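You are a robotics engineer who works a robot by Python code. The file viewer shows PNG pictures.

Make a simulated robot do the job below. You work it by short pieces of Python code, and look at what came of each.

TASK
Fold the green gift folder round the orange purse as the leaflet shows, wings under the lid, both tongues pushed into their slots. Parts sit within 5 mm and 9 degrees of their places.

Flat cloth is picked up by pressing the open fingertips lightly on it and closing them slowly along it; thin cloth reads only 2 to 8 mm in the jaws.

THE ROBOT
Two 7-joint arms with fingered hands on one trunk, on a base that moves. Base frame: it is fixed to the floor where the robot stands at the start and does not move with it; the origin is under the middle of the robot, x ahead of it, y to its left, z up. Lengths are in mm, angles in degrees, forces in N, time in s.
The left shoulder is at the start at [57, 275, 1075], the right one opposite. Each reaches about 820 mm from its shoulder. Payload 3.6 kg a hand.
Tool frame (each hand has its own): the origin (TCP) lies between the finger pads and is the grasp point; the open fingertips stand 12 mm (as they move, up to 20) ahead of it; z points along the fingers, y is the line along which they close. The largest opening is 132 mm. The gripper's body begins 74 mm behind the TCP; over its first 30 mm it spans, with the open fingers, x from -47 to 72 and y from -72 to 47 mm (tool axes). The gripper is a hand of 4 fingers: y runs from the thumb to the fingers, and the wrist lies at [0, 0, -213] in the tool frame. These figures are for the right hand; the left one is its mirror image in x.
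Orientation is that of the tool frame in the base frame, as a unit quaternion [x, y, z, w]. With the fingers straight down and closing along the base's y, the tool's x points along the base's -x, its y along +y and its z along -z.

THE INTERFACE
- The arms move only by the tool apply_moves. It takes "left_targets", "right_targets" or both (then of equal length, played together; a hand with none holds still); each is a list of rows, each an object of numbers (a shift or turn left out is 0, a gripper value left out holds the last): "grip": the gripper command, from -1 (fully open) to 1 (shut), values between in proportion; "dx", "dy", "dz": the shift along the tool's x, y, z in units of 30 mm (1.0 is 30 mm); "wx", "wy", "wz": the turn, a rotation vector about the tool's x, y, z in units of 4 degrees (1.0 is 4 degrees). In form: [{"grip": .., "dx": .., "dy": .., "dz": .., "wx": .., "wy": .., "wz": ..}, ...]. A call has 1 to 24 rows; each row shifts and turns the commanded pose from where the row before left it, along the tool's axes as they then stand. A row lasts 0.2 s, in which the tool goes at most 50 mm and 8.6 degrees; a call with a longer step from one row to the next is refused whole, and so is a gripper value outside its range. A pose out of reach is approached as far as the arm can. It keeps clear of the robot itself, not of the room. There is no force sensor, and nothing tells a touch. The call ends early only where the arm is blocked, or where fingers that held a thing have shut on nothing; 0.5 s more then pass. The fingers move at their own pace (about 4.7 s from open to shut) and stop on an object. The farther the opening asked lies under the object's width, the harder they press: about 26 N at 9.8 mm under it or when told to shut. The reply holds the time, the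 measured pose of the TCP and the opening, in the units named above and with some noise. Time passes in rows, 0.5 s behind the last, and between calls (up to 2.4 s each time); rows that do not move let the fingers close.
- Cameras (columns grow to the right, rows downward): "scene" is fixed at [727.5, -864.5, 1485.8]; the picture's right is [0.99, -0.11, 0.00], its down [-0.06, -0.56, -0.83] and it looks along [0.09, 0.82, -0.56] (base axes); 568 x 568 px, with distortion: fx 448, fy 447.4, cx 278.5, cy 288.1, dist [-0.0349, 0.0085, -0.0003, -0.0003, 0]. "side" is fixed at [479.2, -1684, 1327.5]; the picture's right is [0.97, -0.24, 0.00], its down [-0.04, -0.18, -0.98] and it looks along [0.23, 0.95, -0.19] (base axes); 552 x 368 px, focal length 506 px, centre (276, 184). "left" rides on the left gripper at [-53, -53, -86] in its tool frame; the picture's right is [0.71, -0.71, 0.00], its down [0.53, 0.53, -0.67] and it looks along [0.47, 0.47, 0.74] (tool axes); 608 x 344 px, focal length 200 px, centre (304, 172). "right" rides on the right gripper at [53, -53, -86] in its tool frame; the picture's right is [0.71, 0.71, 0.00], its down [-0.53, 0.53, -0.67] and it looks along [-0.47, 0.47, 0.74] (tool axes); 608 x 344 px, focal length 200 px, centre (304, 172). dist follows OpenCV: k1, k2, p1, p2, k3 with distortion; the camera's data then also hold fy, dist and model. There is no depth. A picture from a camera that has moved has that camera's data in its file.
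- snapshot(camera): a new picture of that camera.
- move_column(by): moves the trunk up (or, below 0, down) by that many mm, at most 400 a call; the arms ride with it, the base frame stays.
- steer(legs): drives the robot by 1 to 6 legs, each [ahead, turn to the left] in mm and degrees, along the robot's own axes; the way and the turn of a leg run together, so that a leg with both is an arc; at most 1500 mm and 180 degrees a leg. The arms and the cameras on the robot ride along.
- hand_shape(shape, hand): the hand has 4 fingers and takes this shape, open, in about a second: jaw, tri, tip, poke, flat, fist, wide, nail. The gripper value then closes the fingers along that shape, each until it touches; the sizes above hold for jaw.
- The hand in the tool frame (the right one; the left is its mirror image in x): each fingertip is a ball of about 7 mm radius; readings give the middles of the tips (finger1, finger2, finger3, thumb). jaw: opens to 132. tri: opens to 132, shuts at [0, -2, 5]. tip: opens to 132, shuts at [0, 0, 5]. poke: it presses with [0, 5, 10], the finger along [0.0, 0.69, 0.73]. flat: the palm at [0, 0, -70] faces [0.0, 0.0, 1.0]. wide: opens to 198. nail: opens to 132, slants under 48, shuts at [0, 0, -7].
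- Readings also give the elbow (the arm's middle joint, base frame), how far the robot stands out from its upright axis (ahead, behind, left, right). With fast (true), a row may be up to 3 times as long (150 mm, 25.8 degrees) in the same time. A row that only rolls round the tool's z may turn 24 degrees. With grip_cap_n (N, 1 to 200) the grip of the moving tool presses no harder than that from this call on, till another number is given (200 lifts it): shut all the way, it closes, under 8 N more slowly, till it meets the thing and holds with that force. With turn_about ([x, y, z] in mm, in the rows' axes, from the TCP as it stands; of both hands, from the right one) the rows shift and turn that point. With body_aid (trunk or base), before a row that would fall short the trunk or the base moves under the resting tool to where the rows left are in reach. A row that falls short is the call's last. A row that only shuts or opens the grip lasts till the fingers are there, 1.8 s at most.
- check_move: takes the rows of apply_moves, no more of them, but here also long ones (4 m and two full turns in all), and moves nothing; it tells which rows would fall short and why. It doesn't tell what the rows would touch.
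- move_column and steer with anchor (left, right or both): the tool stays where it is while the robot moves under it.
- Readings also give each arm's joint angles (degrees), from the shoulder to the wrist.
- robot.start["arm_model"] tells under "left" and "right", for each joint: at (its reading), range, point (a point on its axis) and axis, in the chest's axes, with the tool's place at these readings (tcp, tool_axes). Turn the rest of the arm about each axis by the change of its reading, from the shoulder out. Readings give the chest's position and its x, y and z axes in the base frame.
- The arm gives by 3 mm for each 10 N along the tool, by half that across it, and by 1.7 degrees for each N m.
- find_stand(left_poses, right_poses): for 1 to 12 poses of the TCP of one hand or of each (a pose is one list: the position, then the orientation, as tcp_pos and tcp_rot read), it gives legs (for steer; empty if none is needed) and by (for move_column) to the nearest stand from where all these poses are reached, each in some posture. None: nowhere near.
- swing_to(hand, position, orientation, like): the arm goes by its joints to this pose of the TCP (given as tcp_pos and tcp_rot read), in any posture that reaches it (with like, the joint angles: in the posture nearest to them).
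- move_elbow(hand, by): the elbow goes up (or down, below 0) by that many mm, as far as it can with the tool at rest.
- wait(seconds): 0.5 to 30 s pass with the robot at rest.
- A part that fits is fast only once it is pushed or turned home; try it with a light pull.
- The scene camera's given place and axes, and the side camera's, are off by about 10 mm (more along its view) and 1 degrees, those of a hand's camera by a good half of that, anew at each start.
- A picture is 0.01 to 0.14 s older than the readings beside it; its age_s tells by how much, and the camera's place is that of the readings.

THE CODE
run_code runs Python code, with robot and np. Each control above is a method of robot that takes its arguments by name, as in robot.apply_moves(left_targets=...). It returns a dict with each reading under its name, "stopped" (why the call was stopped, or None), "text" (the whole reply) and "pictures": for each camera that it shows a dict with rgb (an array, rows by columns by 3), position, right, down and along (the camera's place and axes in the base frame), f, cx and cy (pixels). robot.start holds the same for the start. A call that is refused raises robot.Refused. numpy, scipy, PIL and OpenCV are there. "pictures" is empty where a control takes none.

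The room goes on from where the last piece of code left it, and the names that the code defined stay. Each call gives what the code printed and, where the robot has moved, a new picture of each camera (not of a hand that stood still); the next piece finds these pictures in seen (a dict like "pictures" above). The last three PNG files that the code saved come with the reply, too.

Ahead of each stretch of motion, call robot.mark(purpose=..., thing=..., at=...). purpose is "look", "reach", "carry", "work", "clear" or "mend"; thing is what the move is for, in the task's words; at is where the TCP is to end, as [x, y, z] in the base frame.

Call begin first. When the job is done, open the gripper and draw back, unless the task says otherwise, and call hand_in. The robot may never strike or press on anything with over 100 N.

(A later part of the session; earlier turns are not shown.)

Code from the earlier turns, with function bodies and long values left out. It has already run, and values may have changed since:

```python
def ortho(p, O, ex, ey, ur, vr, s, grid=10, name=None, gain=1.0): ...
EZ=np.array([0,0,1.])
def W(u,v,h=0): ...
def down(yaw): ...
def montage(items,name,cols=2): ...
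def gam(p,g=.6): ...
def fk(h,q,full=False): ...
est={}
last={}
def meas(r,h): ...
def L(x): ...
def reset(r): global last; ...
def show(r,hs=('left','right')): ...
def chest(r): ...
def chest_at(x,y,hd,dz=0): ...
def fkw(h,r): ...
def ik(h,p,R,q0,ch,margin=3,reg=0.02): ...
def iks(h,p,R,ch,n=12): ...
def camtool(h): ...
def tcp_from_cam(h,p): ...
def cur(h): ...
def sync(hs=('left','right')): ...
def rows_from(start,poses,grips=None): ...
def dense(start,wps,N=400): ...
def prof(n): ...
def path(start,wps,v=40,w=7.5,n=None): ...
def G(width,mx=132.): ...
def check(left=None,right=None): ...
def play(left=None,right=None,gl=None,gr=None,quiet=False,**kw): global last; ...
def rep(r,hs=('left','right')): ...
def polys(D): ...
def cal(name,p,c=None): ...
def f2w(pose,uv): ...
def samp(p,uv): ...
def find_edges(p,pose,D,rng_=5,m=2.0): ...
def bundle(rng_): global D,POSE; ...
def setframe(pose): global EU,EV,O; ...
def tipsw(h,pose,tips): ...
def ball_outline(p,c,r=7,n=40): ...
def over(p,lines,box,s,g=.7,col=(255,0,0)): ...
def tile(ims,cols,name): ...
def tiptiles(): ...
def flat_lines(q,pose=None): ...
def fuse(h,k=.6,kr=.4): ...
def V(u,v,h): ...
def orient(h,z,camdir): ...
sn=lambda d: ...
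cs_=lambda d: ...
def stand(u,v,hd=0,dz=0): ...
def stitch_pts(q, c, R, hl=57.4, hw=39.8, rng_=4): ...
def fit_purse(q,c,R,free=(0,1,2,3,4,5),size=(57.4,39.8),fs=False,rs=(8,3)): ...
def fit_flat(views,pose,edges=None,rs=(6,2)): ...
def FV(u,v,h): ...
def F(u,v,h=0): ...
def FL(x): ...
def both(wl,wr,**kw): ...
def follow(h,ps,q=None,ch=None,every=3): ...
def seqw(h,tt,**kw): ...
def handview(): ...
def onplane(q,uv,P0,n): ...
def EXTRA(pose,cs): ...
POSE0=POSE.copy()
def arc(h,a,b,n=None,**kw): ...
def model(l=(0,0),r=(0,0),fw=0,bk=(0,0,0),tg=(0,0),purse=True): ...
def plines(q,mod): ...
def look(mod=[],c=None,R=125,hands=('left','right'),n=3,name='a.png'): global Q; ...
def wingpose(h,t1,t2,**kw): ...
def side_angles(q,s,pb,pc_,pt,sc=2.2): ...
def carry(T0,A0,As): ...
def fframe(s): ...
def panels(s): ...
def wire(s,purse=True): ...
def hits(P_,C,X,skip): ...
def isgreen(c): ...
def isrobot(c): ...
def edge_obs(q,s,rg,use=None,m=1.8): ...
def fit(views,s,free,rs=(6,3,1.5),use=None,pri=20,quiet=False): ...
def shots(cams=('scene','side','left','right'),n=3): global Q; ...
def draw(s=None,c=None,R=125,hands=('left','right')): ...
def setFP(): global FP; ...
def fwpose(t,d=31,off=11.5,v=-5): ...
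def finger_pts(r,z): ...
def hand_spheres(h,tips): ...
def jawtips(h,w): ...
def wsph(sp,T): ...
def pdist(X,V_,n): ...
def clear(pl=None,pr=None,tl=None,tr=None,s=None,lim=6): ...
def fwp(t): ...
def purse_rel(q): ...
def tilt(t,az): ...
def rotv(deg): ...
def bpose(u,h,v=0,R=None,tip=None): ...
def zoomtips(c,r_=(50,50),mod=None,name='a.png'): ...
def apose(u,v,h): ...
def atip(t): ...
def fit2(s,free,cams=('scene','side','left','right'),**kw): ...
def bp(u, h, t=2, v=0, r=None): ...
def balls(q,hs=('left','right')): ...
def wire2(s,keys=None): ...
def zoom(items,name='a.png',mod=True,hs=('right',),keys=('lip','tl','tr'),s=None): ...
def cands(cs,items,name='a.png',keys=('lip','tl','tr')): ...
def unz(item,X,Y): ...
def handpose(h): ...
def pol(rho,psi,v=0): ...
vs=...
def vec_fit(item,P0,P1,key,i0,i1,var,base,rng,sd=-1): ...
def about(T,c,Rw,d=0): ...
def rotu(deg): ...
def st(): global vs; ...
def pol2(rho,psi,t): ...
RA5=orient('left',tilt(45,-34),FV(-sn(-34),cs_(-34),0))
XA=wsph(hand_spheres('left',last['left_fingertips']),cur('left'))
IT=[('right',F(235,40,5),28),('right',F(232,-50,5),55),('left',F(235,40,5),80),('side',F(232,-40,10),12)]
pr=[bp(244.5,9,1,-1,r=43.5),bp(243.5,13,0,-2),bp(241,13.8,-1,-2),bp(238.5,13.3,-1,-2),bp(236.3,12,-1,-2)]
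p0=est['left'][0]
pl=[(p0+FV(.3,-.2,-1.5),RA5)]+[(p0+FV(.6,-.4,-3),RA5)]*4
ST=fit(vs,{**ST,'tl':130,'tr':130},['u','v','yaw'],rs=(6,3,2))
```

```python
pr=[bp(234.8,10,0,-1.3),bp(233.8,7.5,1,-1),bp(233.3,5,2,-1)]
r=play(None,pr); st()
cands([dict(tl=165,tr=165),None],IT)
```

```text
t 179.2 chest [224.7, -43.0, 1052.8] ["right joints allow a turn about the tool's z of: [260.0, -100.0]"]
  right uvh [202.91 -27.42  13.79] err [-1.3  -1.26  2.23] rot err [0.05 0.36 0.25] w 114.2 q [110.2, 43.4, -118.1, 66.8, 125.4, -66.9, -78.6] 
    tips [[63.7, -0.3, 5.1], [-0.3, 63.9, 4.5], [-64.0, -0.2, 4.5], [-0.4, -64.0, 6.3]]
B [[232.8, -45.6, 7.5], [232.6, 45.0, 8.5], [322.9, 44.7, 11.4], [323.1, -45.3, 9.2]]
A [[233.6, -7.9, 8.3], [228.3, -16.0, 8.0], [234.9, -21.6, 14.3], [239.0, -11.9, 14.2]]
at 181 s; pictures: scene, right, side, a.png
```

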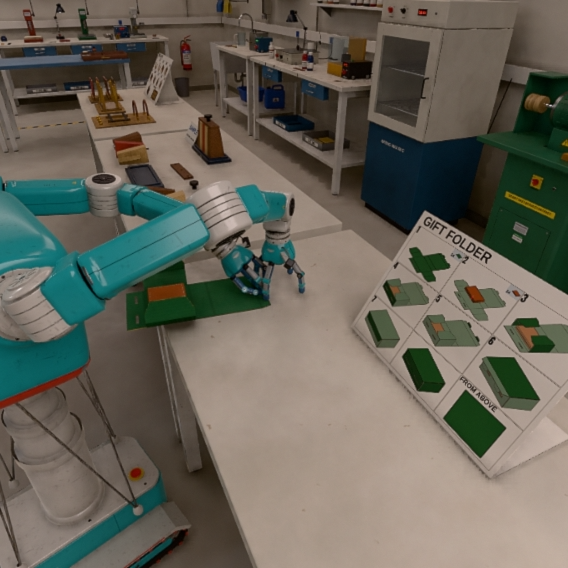

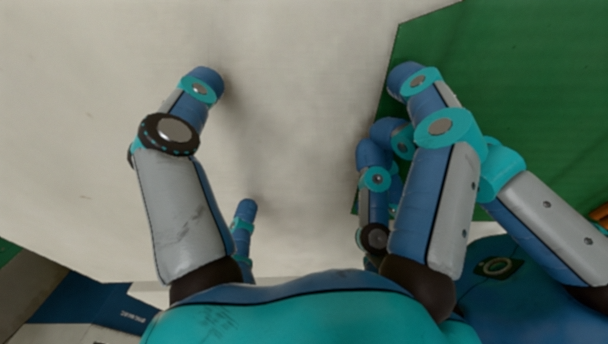

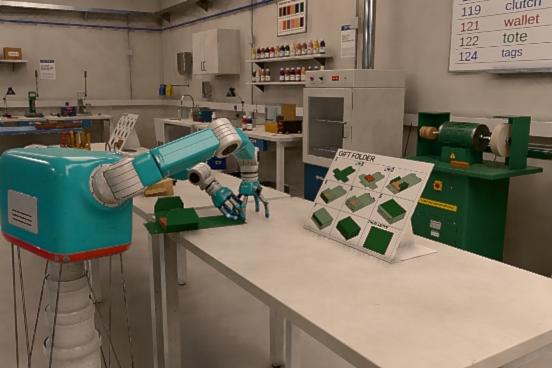

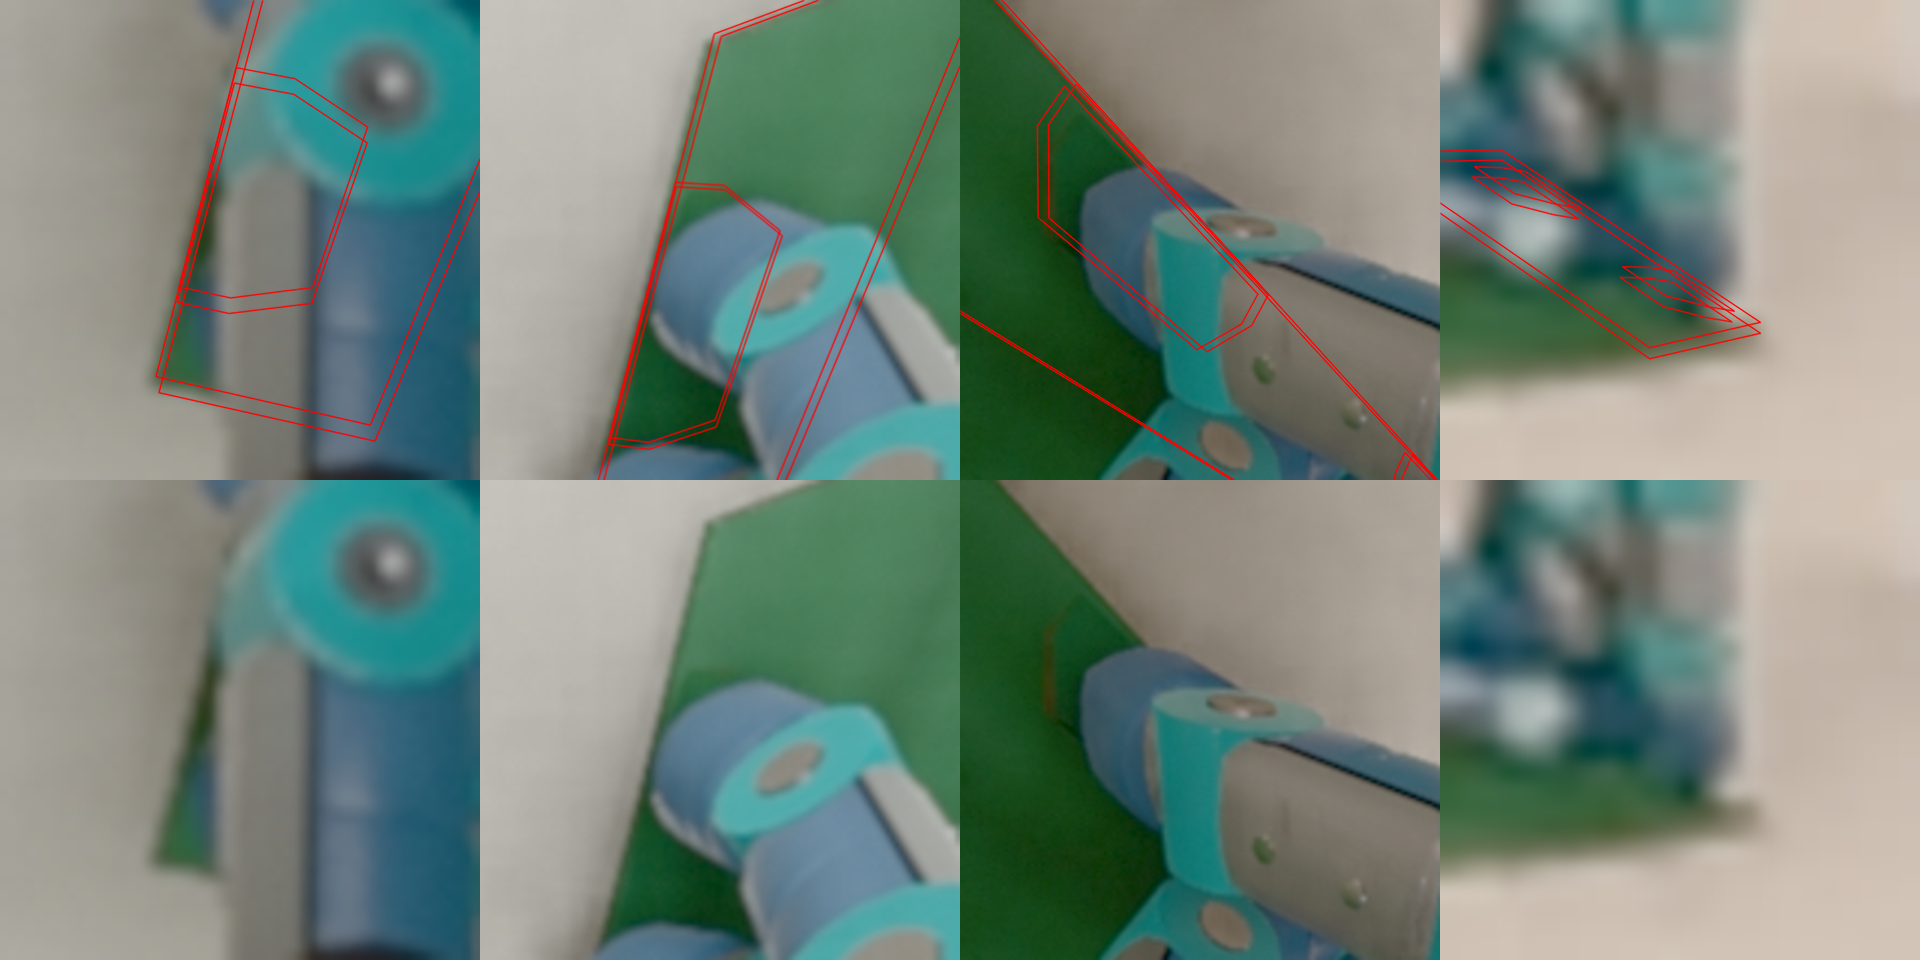

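```python
setFP()
p0,R0=est['left']
RA6=orient('left',tilt(36,-32),FV(-sn(-32),cs_(-32),0))
pr=path(est['right'],[bp(236,14,1),bp(245,16,1),bp(254,12,2),bp(254,8.5,2)],n=5); pr+=[pr[-1]]*5
pl=[est['left']]*3+path(est['left'],[(p0+FV(-3,0,18),R0),(F(200,-4,30),RA5),(F(170,-2,22),RA6),(F(170.6,-2.4,9.5),RA6)],n=7)
if check(pl,pr):
    robot.mark(purpose='reach',thing='gift folder: lip',at=pr[-1][0].tolist())
    r=play(pl,pr); st()
    ST=fit(vs,{**ST,'lip':15,'tl':85,'tr':85},['u','v','yaw','lip'],rs=(8,4,2))
    IT=[('right',F(238,40,10),28),('right',F(235,-50,10),55),('left',F(238,0,10),80),('side',F(232,-20,10),14)]
    cands([dict(),None],IT)
```

```text
every row is in reach
left fingertips at the last pose, as now bent (base frame): [[727.0, 83.0, 856.0], [723.0, 74.0, 856.0], [732.0, 70.0, 861.0], [735.0, 80.0, 861.0]]
right fingertips at the last pose, as now bent (base frame): [[816.0, 51.0, 860.0], [801.0, 139.0, 860.0], [889.0, 156.0, 863.0], [905.0, 66.0, 862.0]]
t 185.6 chest [224.5, -44.5, 1053.0] ["left joints allow a turn about the tool's z of: [70.0, -290.0]", "right joints allow a turn about the tool's z of: [260.0, -90.0]"]
  left uvh [96.45 -9.94 13.63] err [0.21 2.13 4.13] rot err [-0.27 -0.38 -0.15] w 6.7 q [98.5, 9.2, -81.4, 72.5, 74.9, -49.7, -102.0] 
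    tips [[-6.9, -0.5, 2.7], [-0.2, 6.5, 3.0], [6.9, 0.7, 4.8], [-0.4, -8.7, 4.4]]
  right uvh [222.36 -27.71  16.1 ] err [-1.15 -0.01  1.04] rot err [ 0.27 -0.2   0.05] w 113.8 q [109.0, 41.5, -118.6, 60.8, 126.9, -68.0, -81.6] 
    tips [[63.7, -0.3, 5.1], [-0.3, 63.9, 4.5], [-64.0, -0.2, 4.5], [-0.4, -64.0, 6.3]]
B [[253.1, -45.4, 9.0], [252.9, 45.2, 10.0], [343.2, 45.0, 13.4], [343.4, -45.1, 11.2]]
A [[171.6, 5.2, 8.7], [166.5, -3.0, 8.4], [173.1, -8.3, 12.3], [180.2, 1.2, 13.5]]
u=-71.8(0.3) v=14.3(0.3) yaw=-8.4(0.1) lip=23.3(0.6) [101, 80, 25, 56] mad 0.21
at 188 s; pictures: scene, right, left, side, a.png
```

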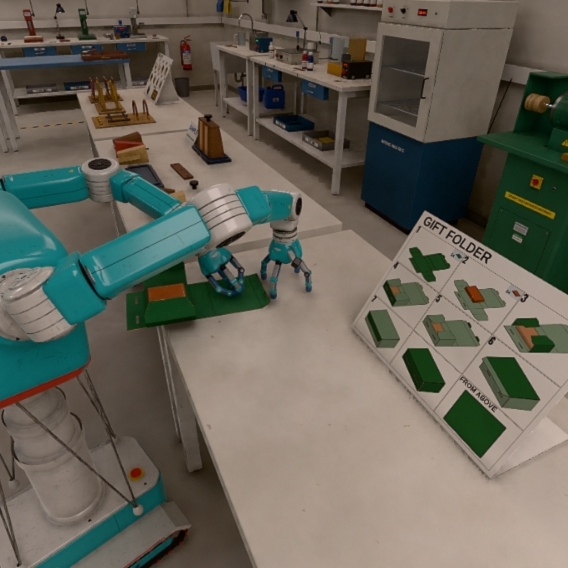

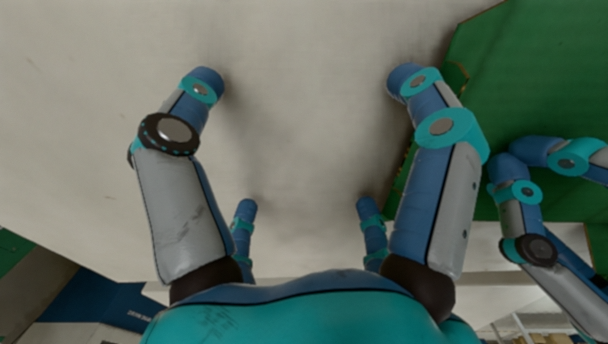

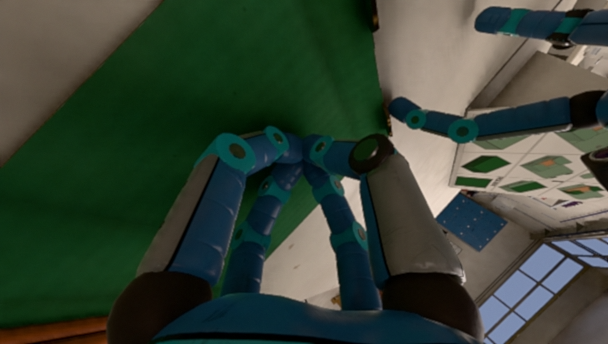

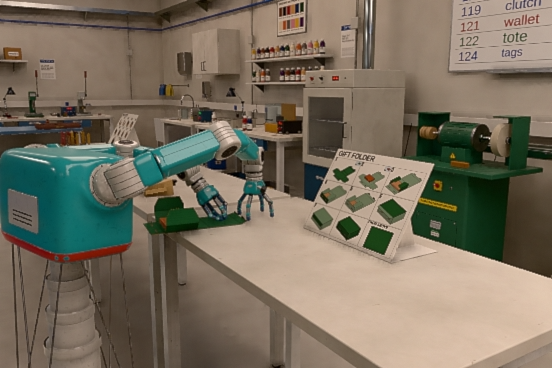

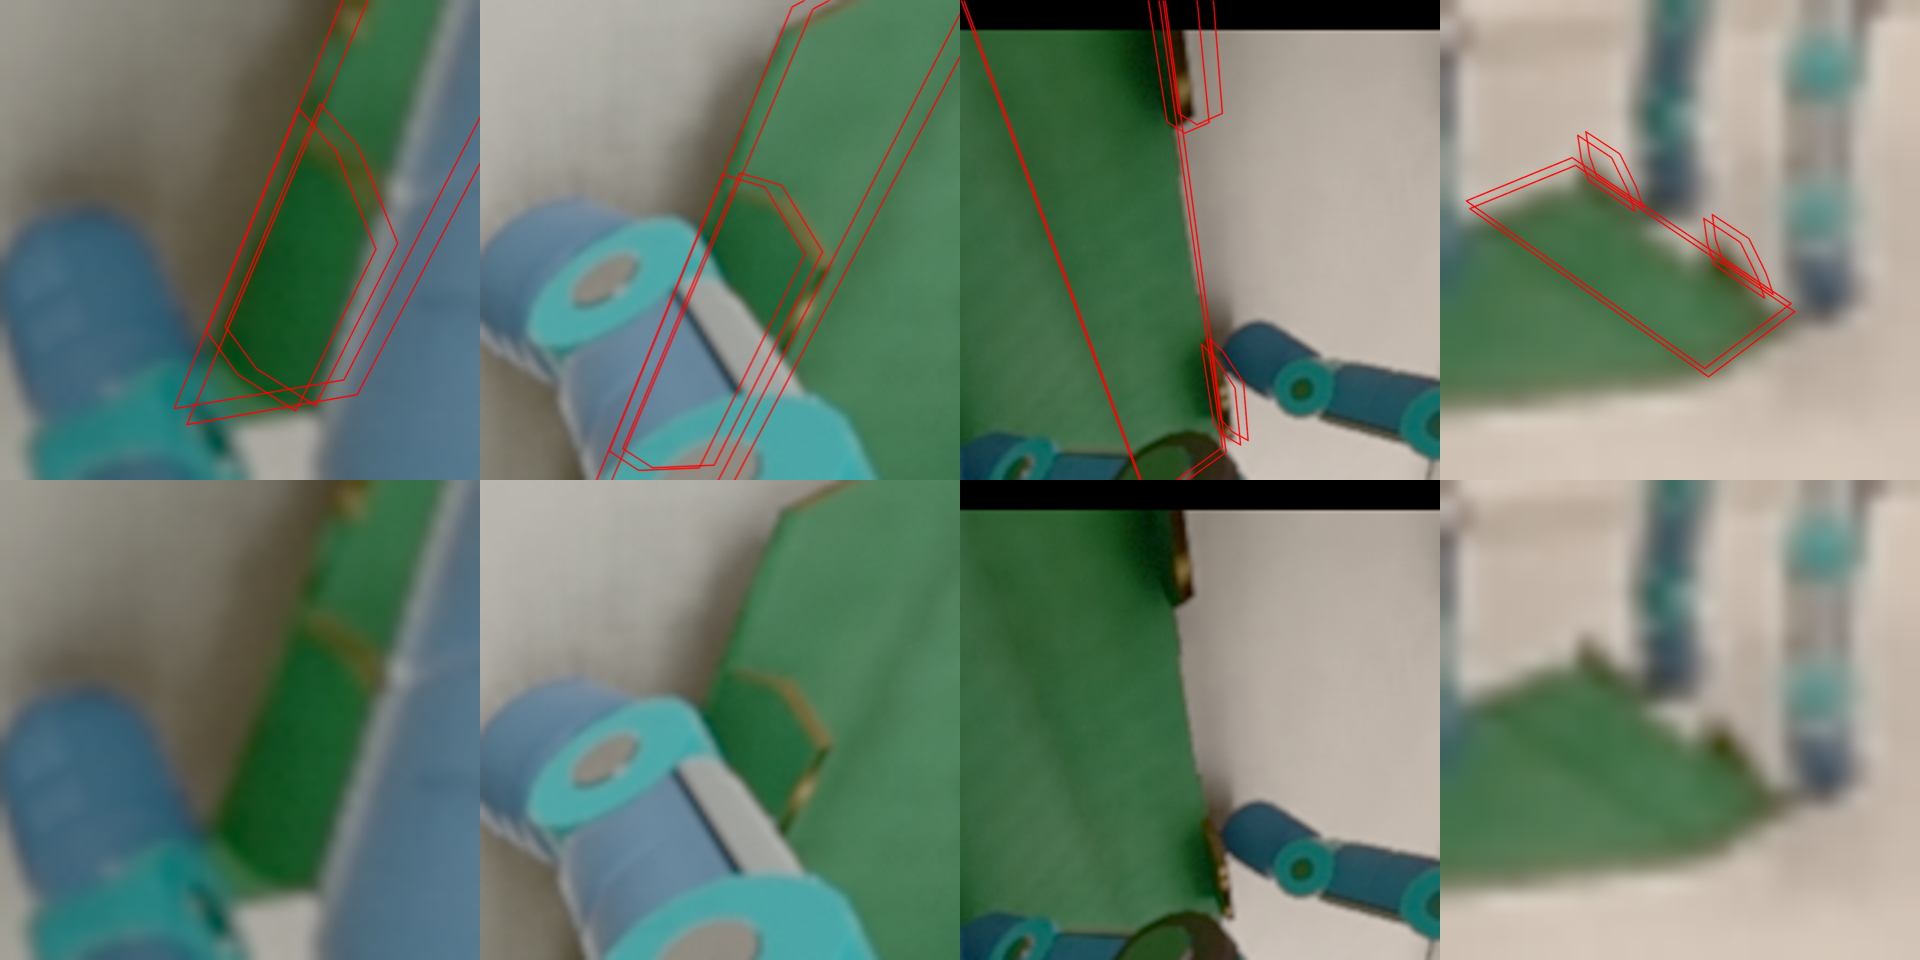

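```python
setFP(); print(FL(Q['left']['position']),FL(Q['right']['position']))
IT=[('right',F(236,40,14),22),('right',F(234,-45,14),40),('left',F(235,28,14),30),('left',F(235,-40,14),30)]
cands([dict(lip=22,tl=92,tr=92),dict(lip=22,tl=102,tr=102),None],IT)
```

```text
[164.56  84.39  81.13] [295.2  -76.76 108.28]
at 188 s; pictures: a.png
```

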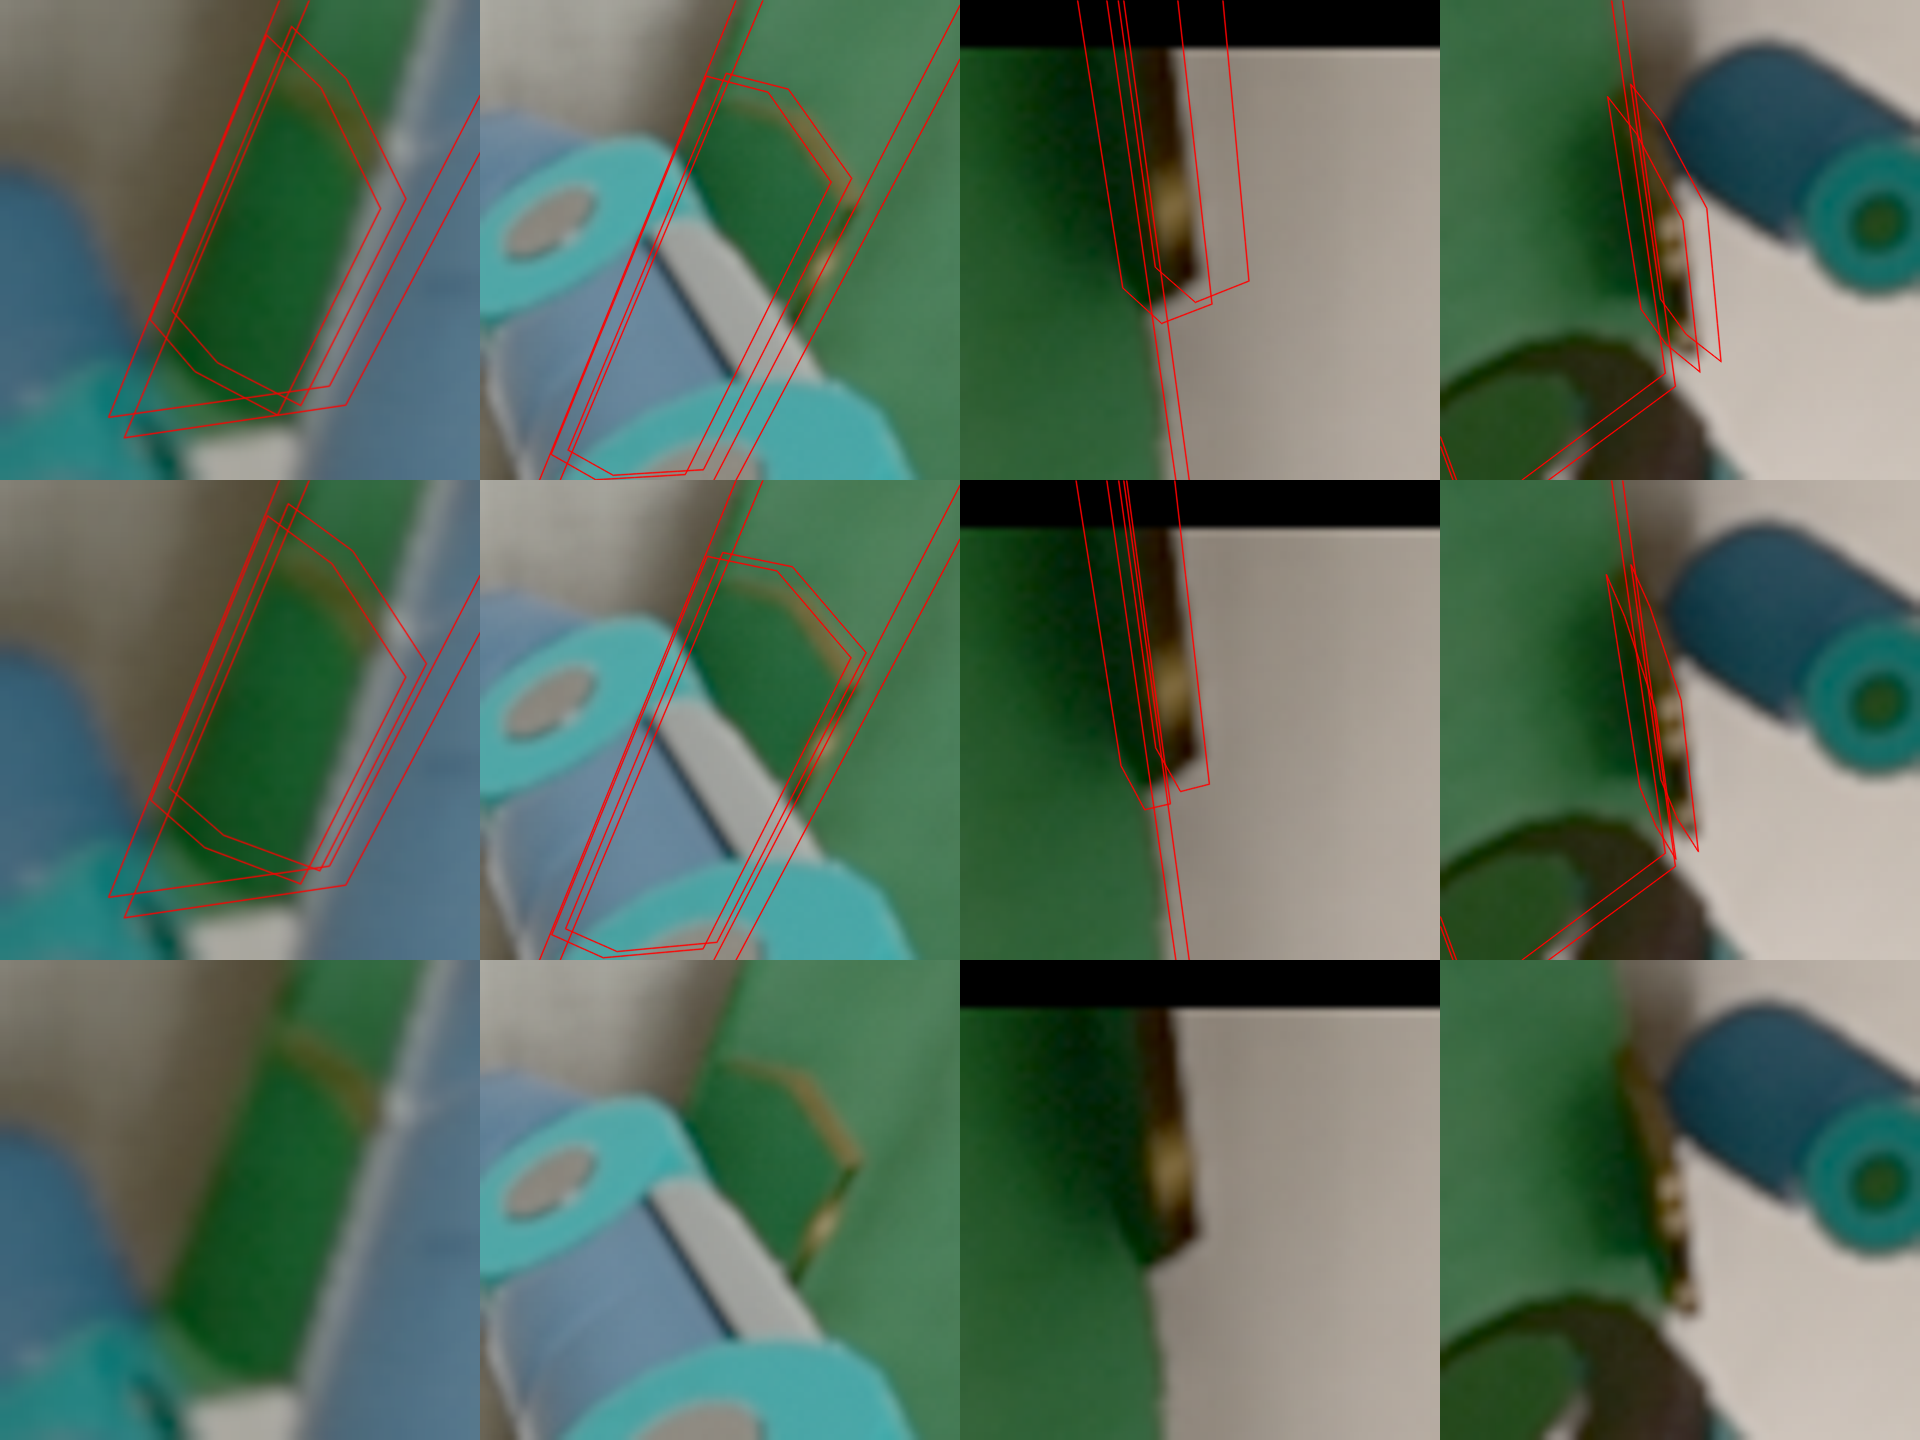

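```python
ST.update(lip=22.5,tl=98,tr=98)
def ap(u,v,h,tau,r=51.3,z=5,roll=0):
    # left hand, middle of its upper finger pair at (u,v,h); tau = lean from vertical; roll lifts the right finger
    Rw=rotu(-roll)*rotv(-tau); R=Rw*orient('left',-EZ,FV(0,1,0))
    return (F(u,v,h)-r*Rw.apply(FV(1,0,0))-z*R.apply([0,0,1]),R)
def keyposes():
    A=[ap(-25,41,88,45,75,-19,11),ap(-25,-37,75,45,75,-19,5),ap(-30,0,54,30,43),ap(-112,20,40,35),ap(-100,45,-18,48),ap(-64,51,15,48),ap(-85,0,45,48,45),ap(-62,0,26,48,45)]
    B=[bp(243,7,2,r=51.3),bp(190,90,0,r=51.3),bp(90,135,0,r=51.3),bp(0,105,-10,r=51.3),bp(-28,80,-25,r=51.3),bp(-35,52,-15,r=51.3)]
    return A,B
ST0=dict(ST); res=[]
qL=np.array(last['left_joint angles']); qR=np.array(last['right_joint angles'])
for yaw in(-8,):
  ST.update(u=-38,v=8,yaw=yaw); setFP(); A,B=keyposes()
  for hd in(20,30,40,50):
    for u_ in(-470,-510,-550,-590):
      for v_ in(20,-60,-140,-220):
        ch=stand(u_,v_,hd); eb=0; q=qR; q4=[];q6=[]
        for p,R in B: q,e=ik('right',p,R,q,ch); eb=max(eb,e); q4.append(q[3]); q6.append(q[5])
        if eb>1: continue
        wr_=np.array([ch[1].T@(p+R.apply([0,0,-213])-ch[0]) for p,R in A]); ea=0; q=qL; qs=[]
        for p,R in A: q,e=ik('left',p,R,q,ch); ea=max(ea,e); qs.append(q)
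        qs=np.array(qs); res.append((round(wr_[:,0].min()),yaw,hd,u_,v_,round(ea,1),'Bq4',round(min(q4)),'Bq6',round(min(q6)),'Aq',qs.min(0).round().tolist(),qs.max(0).round().tolist()))
ST=dict(ST0); setFP()
for x in sorted(res,reverse=True)[:22]: print(*x)
```

```text
316 -8 50 -510 -220 0.0 Bq4 21 Bq6 -83 Aq [72.0, 14.0, -78.0, 88.0, 37.0, -65.0, -97.0] [96.0, 31.0, -73.0, 113.0, 73.0, -43.0, -77.0]
290 -8 50 -470 -220 0.0 Bq4 51 Bq6 -77 Aq [69.0, 19.0, -77.0, 99.0, 34.0, -68.0, -91.0] [94.0, 36.0, -72.0, 122.0, 70.0, -46.0, -73.0]
280 -8 50 -550 -140 0.0 Bq4 26 Bq6 -82 Aq [77.0, -1.0, -80.0, 74.0, 33.0, -67.0, -95.0] [101.0, 16.0, -72.0, 104.0, 71.0, -45.0, -73.0]
256 -8 40 -510 -140 0.0 Bq4 12 Bq6 -85 Aq [71.0, 13.0, -80.0, 98.0, 24.0, -78.0, -79.0] [93.0, 29.0, -70.0, 123.0, 64.0, -57.0, -62.0]
255 -8 50 -510 -140 0.0 Bq4 53 Bq6 -79 Aq [74.0, 4.0, -81.0, 87.0, 29.0, -71.0, -88.0] [98.0, 21.0, -71.0, 114.0, 68.0, -50.0, -68.0]
229 -8 50 -470 -140 0.0 Bq4 69 Bq6 -76 Aq [72.0, 7.0, -81.0, 99.0, 26.0, -76.0, -82.0] [95.0, 25.0, -71.0, 124.0, 65.0, -54.0, -65.0]
226 -8 40 -470 -140 0.0 Bq4 49 Bq6 -77 Aq [68.0, 15.0, -81.0, 108.0, 21.0, -83.0, -74.0] [91.0, 33.0, -69.0, 132.0, 62.0, -61.0, -59.0]
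219 -8 50 -550 -60 0.0 Bq4 49 Bq6 -84 Aq [81.0, -11.0, -84.0, 69.0, 29.0, -72.0, -89.0] [103.0, 5.0, -70.0, 102.0, 68.0, -50.0, -66.0]
205 -8 40 -510 -60 0.0 Bq4 48 Bq6 -78 Aq [77.0, -0.0, -86.0, 92.0, 22.0, -84.0, -73.0] [96.0, 16.0, -69.0, 119.0, 61.0, -63.0, -56.0]
194 -8 50 -510 -60 0.0 Bq4 67 Bq6 -83 Aq [79.0, -8.0, -85.0, 83.0, 25.0, -77.0, -82.0] [100.0, 9.0, -69.0, 111.0, 64.0, -56.0, -62.0]
184 -8 50 -590 20 27.3 Bq4 32 Bq6 -91 Aq [103.0, -20.0, -101.0, 54.0, 39.0, -46.0, -90.0] [131.0, -9.0, -77.0, 85.0, 102.0, -36.0, -37.0]
184 -8 40 -550 20 0.0 Bq4 37 Bq6 -83 Aq [85.0, -16.0, -87.0, 70.0, 26.0, -81.0, -77.0] [103.0, 0.0, -68.0, 103.0, 62.0, -60.0, -51.0]
175 -8 30 -470 -60 0.0 Bq4 43 Bq6 -78 Aq [74.0, 8.0, -89.0, 111.0, 16.0, -98.0, -60.0] [89.0, 24.0, -67.0, 134.0, 56.0, -76.0, -45.0]
174 -8 40 -470 -60 0.0 Bq4 66 Bq6 -76 Aq [76.0, 1.0, -88.0, 103.0, 19.0, -90.0, -68.0] [93.0, 18.0, -68.0, 127.0, 58.0, -69.0, -52.0]
170 -8 30 -510 20 0.0 Bq4 35 Bq6 -80 Aq [82.0, -6.0, -90.0, 91.0, 22.0, -94.0, -63.0] [96.0, 9.0, -68.0, 118.0, 57.0, -74.0, -41.0]
168 -8 50 -470 -60 0.0 Bq4 80 Bq6 -83 Aq [77.0, -6.0, -87.0, 94.0, 22.0, -83.0, -75.0] [97.0, 12.0, -69.0, 121.0, 61.0, -61.0, -58.0]
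158 -8 50 -550 20 7.5 Bq4 58 Bq6 -91 Aq [98.0, -20.0, -96.0, 59.0, 33.0, -59.0, -83.0] [124.0, -6.0, -76.0, 96.0, 88.0, -41.0, -40.0]
154 -8 40 -510 20 0.0 Bq4 60 Bq6 -82 Aq [84.0, -14.0, -89.0, 82.0, 23.0, -87.0, -70.0] [100.0, 2.0, -68.0, 112.0, 59.0, -66.0, -47.0]
142 -8 20 -470 20 0.0 Bq4 27 Bq6 -81 Aq [81.0, 0.0, -93.0, 108.0, 20.0, -108.0, -50.0] [89.0, 16.0, -66.0, 131.0, 54.0, -88.0, -29.0]
135 -8 30 -470 20 0.0 Bq4 59 Bq6 -76 Aq [82.0, -6.0, -92.0, 100.0, 21.0, -101.0, -57.0] [93.0, 9.0, -67.0, 125.0, 55.0, -80.0, -36.0]
133 -8 50 -510 20 0.0 Bq4 74 Bq6 -93 Aq [89.0, -20.0, -90.0, 74.0, 26.0, -77.0, -77.0] [108.0, -5.0, -69.0, 106.0, 65.0, -59.0, -50.0]
123 -8 40 -470 20 0.0 Bq4 75 Bq6 -81 Aq [83.0, -13.0, -91.0, 93.0, 21.0, -93.0, -64.0] [97.0, 3.0, -67.0, 120.0, 56.0, -73.0, -43.0]
at 188 s; pictures: none, as the robot has not moved
```

```python
res=[]
for yaw,fv in((-14,20),(-20,20)):
  ST.update(u=-36,v=fv,yaw=yaw); setFP(); A,B=keyposes()
  for hd in(40,45,50,55):
    for d in(90,120,150):
      for hd2 in (hd,hd-10):
        u_,v_=-434-d*cs_(hd),26-d*sn(hd)
        ch=stand(u_,v_,hd2); eb=0; q=qR; qb=[]
        for p,R in B: q,e=ik('right',p,R,q,ch); eb=max(eb,e); qb.append(q)
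        if eb>1: continue
        qb=np.array(qb); wr_=np.array([ch[1].T@(p+R.apply([0,0,-213])-ch[0]) for p,R in A]); ea=0; q=qL; qs=[]
        for p,R in A: q,e=ik('left',p,R,q,ch); ea=max(ea,e); qs.append(q)
        qs=np.array(qs); print(yaw,hd,d,hd2,round(u_),round(v_),'wrist ahead',round(wr_[:,0].min()),round(ea,1),'Bq4',round(qb[:,3].min()),'Bq2',round(qb[:,1].max()),'Aq2',round(qs[:,1].min()),'Aq4',round(qs[:,3].max()))
ST=dict(ST0); setFP()
```

```text
-14 40 90 40 -503 -32 wrist ahead 213 0.0 Bq4 61 Bq2 77 Aq2 1 Aq4 119
-14 40 90 30 -503 -32 wrist ahead 216 0.0 Bq4 35 Bq2 60 Aq2 9 Aq4 127
-14 40 120 40 -526 -51 wrist ahead 243 0.0 Bq4 46 Bq2 73 Aq2 3 Aq4 115
-14 40 150 40 -549 -70 wrist ahead 273 0.0 Bq4 18 Bq2 69 Aq2 4 Aq4 111
-14 45 90 45 -498 -38 wrist ahead 210 0.0 Bq4 70 Bq2 85 Aq2 -2 Aq4 117
-14 45 90 35 -498 -38 wrist ahead 214 0.0 Bq4 52 Bq2 67 Aq2 6 Aq4 125
-14 45 120 45 -519 -59 wrist ahead 239 0.0 Bq4 59 Bq2 80 Aq2 0 Aq4 113
-14 45 120 35 -519 -59 wrist ahead 244 0.0 Bq4 34 Bq2 63 Aq2 9 Aq4 122
-14 45 150 45 -540 -80 wrist ahead 269 0.0 Bq4 45 Bq2 76 Aq2 2 Aq4 109
-14 50 90 50 -492 -43 wrist ahead 205 0.0 Bq4 78 Bq2 95 Aq2 -4 Aq4 115
-14 50 90 40 -492 -43 wrist ahead 212 0.0 Bq4 64 Bq2 75 Aq2 3 Aq4 123
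-14 50 120 50 -511 -66 wrist ahead 235 0.0 Bq4 69 Bq2 89 Aq2 -2 Aq4 111
-14 50 120 40 -511 -66 wrist ahead 241 0.0 Bq4 52 Bq2 71 Aq2 6 Aq4 120
-14 50 150 50 -530 -89 wrist ahead 265 0.0 Bq4 58 Bq2 84 Aq2 -1 Aq4 107
-14 50 150 40 -530 -89 wrist ahead 271 0.0 Bq4 34 Bq2 66 Aq2 9 Aq4 116
-14 55 90 55 -486 -48 wrist ahead 194 0.0 Bq4 85 Bq2 106 Aq2 -7 Aq4 113
-14 55 90 45 -486 -48 wrist ahead 208 0.0 Bq4 73 Bq2 84 Aq2 1 Aq4 120
-14 55 120 55 -503 -72 wrist ahead 223 0.0 Bq4 77 Bq2 99 Aq2 -5 Aq4 109
-14 55 120 45 -503 -72 wrist ahead 238 0.0 Bq4 64 Bq2 78 Aq2 4 Aq4 117
-14 55 150 55 -520 -97 wrist ahead 253 0.0 Bq4 69 Bq2 93 Aq2 -4 Aq4 105
-14 55 150 45 -520 -97 wrist ahead 267 0.0 Bq4 52 Bq2 74 Aq2 6 Aq4 114
-20 40 90 40 -503 -32 wrist ahead 237 0.0 Bq4 67 Bq2 79 Aq2 5 Aq4 119
-20 40 90 30 -503 -32 wrist ahead 237 0.0 Bq4 48 Bq2 62 Aq2 13 Aq4 127
-20 40 120 40 -526 -51 wrist ahead 267 0.0 Bq4 56 Bq2 75 Aq2 6 Aq4 114
-20 40 120 30 -526 -51 wrist ahead 267 0.0 Bq4 22 Bq2 58 Aq2 15 Aq4 124
-20 40 150 40 -549 -70 wrist ahead 297 0.0 Bq4 39 Bq2 71 Aq2 7 Aq4 109
-20 45 90 45 -498 -38 wrist ahead 234 0.0 Bq4 76 Bq2 88 Aq2 2 Aq4 116
-20 45 90 35 -498 -38 wrist ahead 237 0.0 Bq4 60 Bq2 69 Aq2 10 Aq4 125
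-20 45 120 45 -519 -59 wrist ahead 264 0.0 Bq4 66 Bq2 83 Aq2 3 Aq4 112
-20 45 120 35 -519 -59 wrist ahead 267 0.0 Bq4 47 Bq2 65 Aq2 12 Aq4 121
-20 45 150 45 -540 -80 wrist ahead 294 0.0 Bq4 54 Bq2 78 Aq2 4 Aq4 107
-20 45 150 35 -540 -80 wrist ahead 296 0.0 Bq4 22 Bq2 61 Aq2 15 Aq4 117
-20 50 90 50 -492 -43 wrist ahead 225 0.0 Bq4 83 Bq2 99 Aq2 -1 Aq4 113
-20 50 90 40 -492 -43 wrist ahead 236 0.0 Bq4 71 Bq2 77 Aq2 7 Aq4 122
-20 50 120 50 -511 -66 wrist ahead 255 0.0 Bq4 75 Bq2 92 Aq2 0 Aq4 109
-20 50 120 40 -511 -66 wrist ahead 266 0.0 Bq4 60 Bq2 72 Aq2 10 Aq4 118
-20 50 150 50 -530 -89 wrist ahead 284 0.0 Bq4 66 Bq2 86 Aq2 0 Aq4 104
-20 50 150 40 -530 -89 wrist ahead 295 0.0 Bq4 47 Bq2 68 Aq2 12 Aq4 114
-20 55 90 55 -486 -48 wrist ahead 214 0.0 Bq4 89 Bq2 109 Aq2 -4 Aq4 111
-20 55 90 45 -486 -48 wrist ahead 233 0.0 Bq4 79 Bq2 87 Aq2 4 Aq4 119
-20 55 120 55 -503 -72 wrist ahead 244 0.0 Bq4 82 Bq2 103 Aq2 -3 Aq4 107
-20 55 120 45 -503 -72 wrist ahead 262 0.0 Bq4 71 Bq2 81 Aq2 7 Aq4 116
-20 55 150 55 -520 -97 wrist ahead 274 0.0 Bq4 75 Bq2 96 Aq2 -3 Aq4 102
-20 55 150 45 -520 -97 wrist ahead 292 0.0 Bq4 61 Bq2 75 Aq2 8 Aq4 112
at 188 s; pictures: none, as the robot has not moved
```

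```python
pr=path(est['right'],[bp(246,7.3,2),bp(240,11,2),bp(231,15,2),bp(220.5,16,2)],v=6)
robot.mark(purpose='work',thing='gift folder: lip',at=pr[-1][0].tolist())
r=play(None,pr); st()
IT=[('right',F(212,40,20),28),('right',F(212,-50,20),55),('left',F(210,10,20),80),('side',F(212,-20,15),14)]
cands([dict(lip=95),None],IT)
```

```text
t 189.7 chest [224.5, -44.3, 1052.9] ["right joints allow a turn about the tool's z of: [260.0, -100.0]"]
  right uvh [191.99 -23.29  23.7 ] err [1.28 0.94 1.14] rot err [ 0.14 -0.1  -0.18] w 113.6 q [112.6, 44.9, -119.0, 71.9, 124.9, -65.5, -74.3] 
    tips [[62.4, -0.6, 6.1], [-0.3, 63.9, 4.5], [-64.0, -0.2, 4.5], [-0.4, -64.0, 6.3]]
B [[223.0, -43.4, 15.7], [221.8, 46.5, 17.5], [312.1, 46.1, 20.9], [312.2, -44.0, 18.8]]
A [[170.3, 3.5, 7.1], [165.1, -4.7, 6.7], [171.8, -9.9, 10.7], [178.8, -0.4, 11.9]]
at 192 s; pictures: scene, right, side, a.png
```

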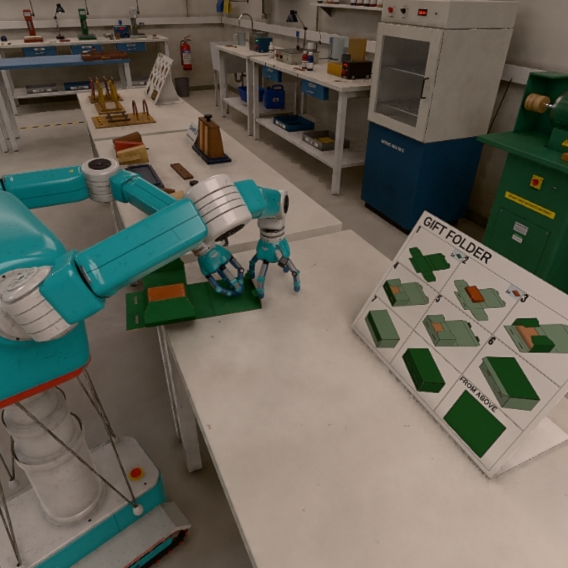

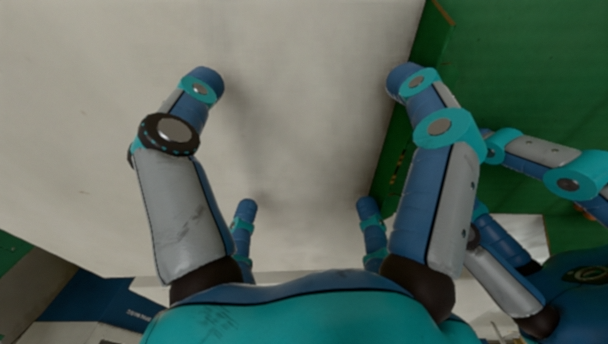

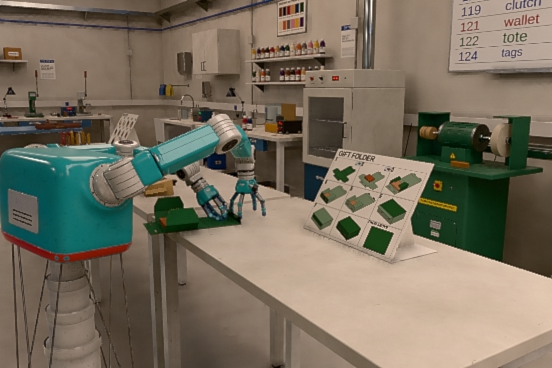

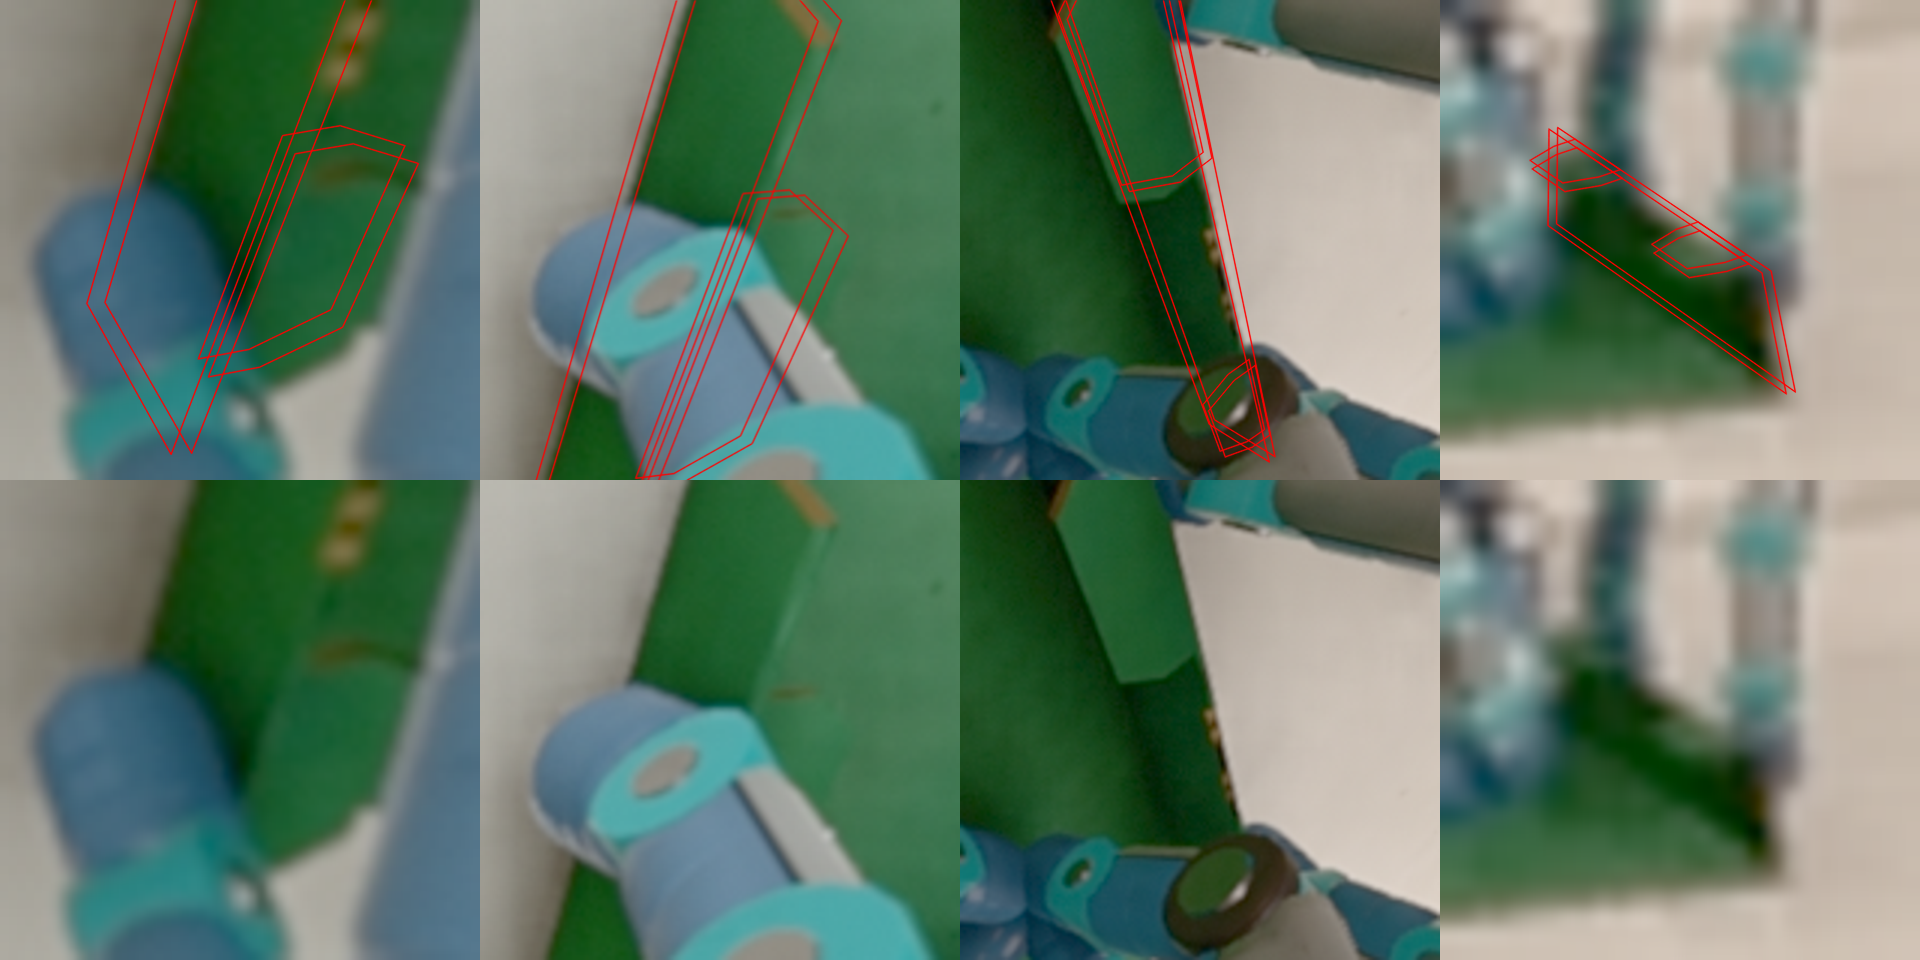

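```python
p0,R0=est['left']
RA7=orient('left',tilt(38,-34),FV(-sn(-34),cs_(-34),0))
pr=path(est['right'],[bp(234,21,2),bp(238,38,2),bp(220,55,3)],n=7)
pl=[est['left']]*2+path(est['left'],[(p0+FV(-4,0,35),R0),(F(110,0,165),RA7)],n=5)
clear(pl,pr,s={**ST,'lip':55},lim=3)
if check(pl,pr):
    robot.mark(purpose='clear',thing='gift folder: lip',at=pr[-1][0].tolist())
    r=play(pl,pr)
    robot.mark(purpose='reach',thing='gift folder: wings',at=W(-110,70,100).tolist())
    r=robot.steer(legs=[[-72,50],[-68,-27]],anchor='right'); last={**last,**r}; print(r['stopped']); print(r['text']); sync()
    x,y,hd=r['robot x, y, heading']; print(L(np.array([x,y,0]))[:2],hd-POSE0[3]); print(FL(est['left'][0]),FL(est['right'][0]))
    st(); ST=fit(vs,{**ST,'lip':54},['u','v','yaw','lip','fw','l1','l2','r1','r2'],rs=(8,4,2)); setFP(); draw(ST,c=F(70,0,30),R=230)
```

```text
0 l[41]-lid:-4 l[41]-table:-2 r[20]-lip:-8 r[39]-tl:-8 r[18]-tr:-8
1 l[41]-lid:-4 l[41]-table:-2 r[41]-lip:-5 r[41]-tl:-5 r[20]-tr:-4
every row is in reach
left fingertips at the last pose, as now bent (base frame): [[667.0, 74.0, 1011.0], [663.0, 65.0, 1011.0], [672.0, 61.0, 1016.0], [676.0, 71.0, 1017.0]]
right fingertips at the last pose, as now bent (base frame): [[783.0, 43.0, 907.0], [767.0, 133.0, 907.0], [856.0, 148.0, 911.0], [872.0, 59.0, 910.0]]
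t 195.6 chest [224.9, -43.6, 1051.3] ["left joints allow a turn about the tool's z of: [70.0, -280.0]", "right joints allow a turn about the tool's z of: [260.0, -100.0]"]
  left uvh [ 37.23  -0.42 165.63] err [0.16 1.23 0.63] rot err [ 0.06 -0.26 -0.02] w 6.3 q [110.6, 21.7, -71.5, 89.2, 84.3, -60.4, -97.6] 
    tips [[-8.1, 0.1, 4.3], [0.2, 8.0, 4.5], [6.9, 0.7, 4.8], [-0.4, -8.7, 4.4]]
  right uvh [189.43 -25.19  62.12] err [-0.67 -1.05 -0.23] rot err [-0.07  0.23 -0.07] w 114.6 q [116.9, 46.3, -119.3, 72.3, 126.4, -68.9, -74.9] 
    tips [[63.7, -0.4, 5.0], [-0.3, 63.9, 4.5], [-64.0, -0.2, 4.5], [-0.4, -64.0, 6.3]]
None
t: 208.0
left_tcp_pos: [533.8, 104.3, 1017.4]
left_tcp_rot: [0.865, -0.382, 0.302, -0.118]
left_gripper_width: 5.3
left_shape: jaw
left_fingertips: [[-8.1, 0.1, 4.3], [0.2, 8.0, 4.5], [6.5, 0.7, 6.5], [-0.4, -8.7, 4.4]]
left_joint angles: [109.0, 24.0, -70.5, 92.0, 84.1, -61.2, -98.0]
left_elbow: [151.6, 248.4, 1164.3]
right_tcp_pos: [822.3, 86.7, 913.2]
right_tcp_rot: [-0.454, 0.89, -0.009, 0.026]
right_gripper_width: 114.6
right_shape: jaw
right_fingertips: [[63.7, -0.4, 5.0], [-0.3, 63.9, 4.5], [-64.0, -0.2, 4.5], [-0.4, -64.0, 6.3]]
right_joint angles: [115.4, 58.9, -129.0, 66.3, 129.4, -69.2, -74.0]
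right_elbow: [690.3, -169.8, 1204.7]
trunk travel left (down, up): [-330.0, 345.0]
robot x, y, heading: [171.7, -185.4, 57.2]
stands out: [659.0, 256.0, 343.0, 504.0]
chest position: [177.5, -171.7, 1053.6]
chest axes: [[0.5395, 0.8386, -0.0757], [-0.841, 0.5411, 0.0001], [0.041, 0.0636, 0.9971]]
[-514.3  -87.1] 38.868504113712326
[-14.94  58.7  166.4 ] [266.72  -9.69  61.03]
B [[221.7, -54.4, 53.5], [222.7, 36.3, 54.0], [312.9, 34.8, 59.1], [311.9, -55.3, 57.3]]
A [[-15.6, 64.6, 159.4], [-17.8, 53.4, 159.5], [-9.0, 52.1, 163.8], [-6.4, 63.4, 166.5]]
u=-75.0(0.2) v=14.5(0.2) yaw=-8.5(0.0) lip=39.7(0.6) fw=-0.6(0.8) l1=52.2(0.2) l2=47.8(0.5) r1=49.8(1.7) r2=47.2(1.5) [112, 89, 125, 100] mad 0.19
at 208 s; pictures: scene, right, left, side, a.png, b.png
```

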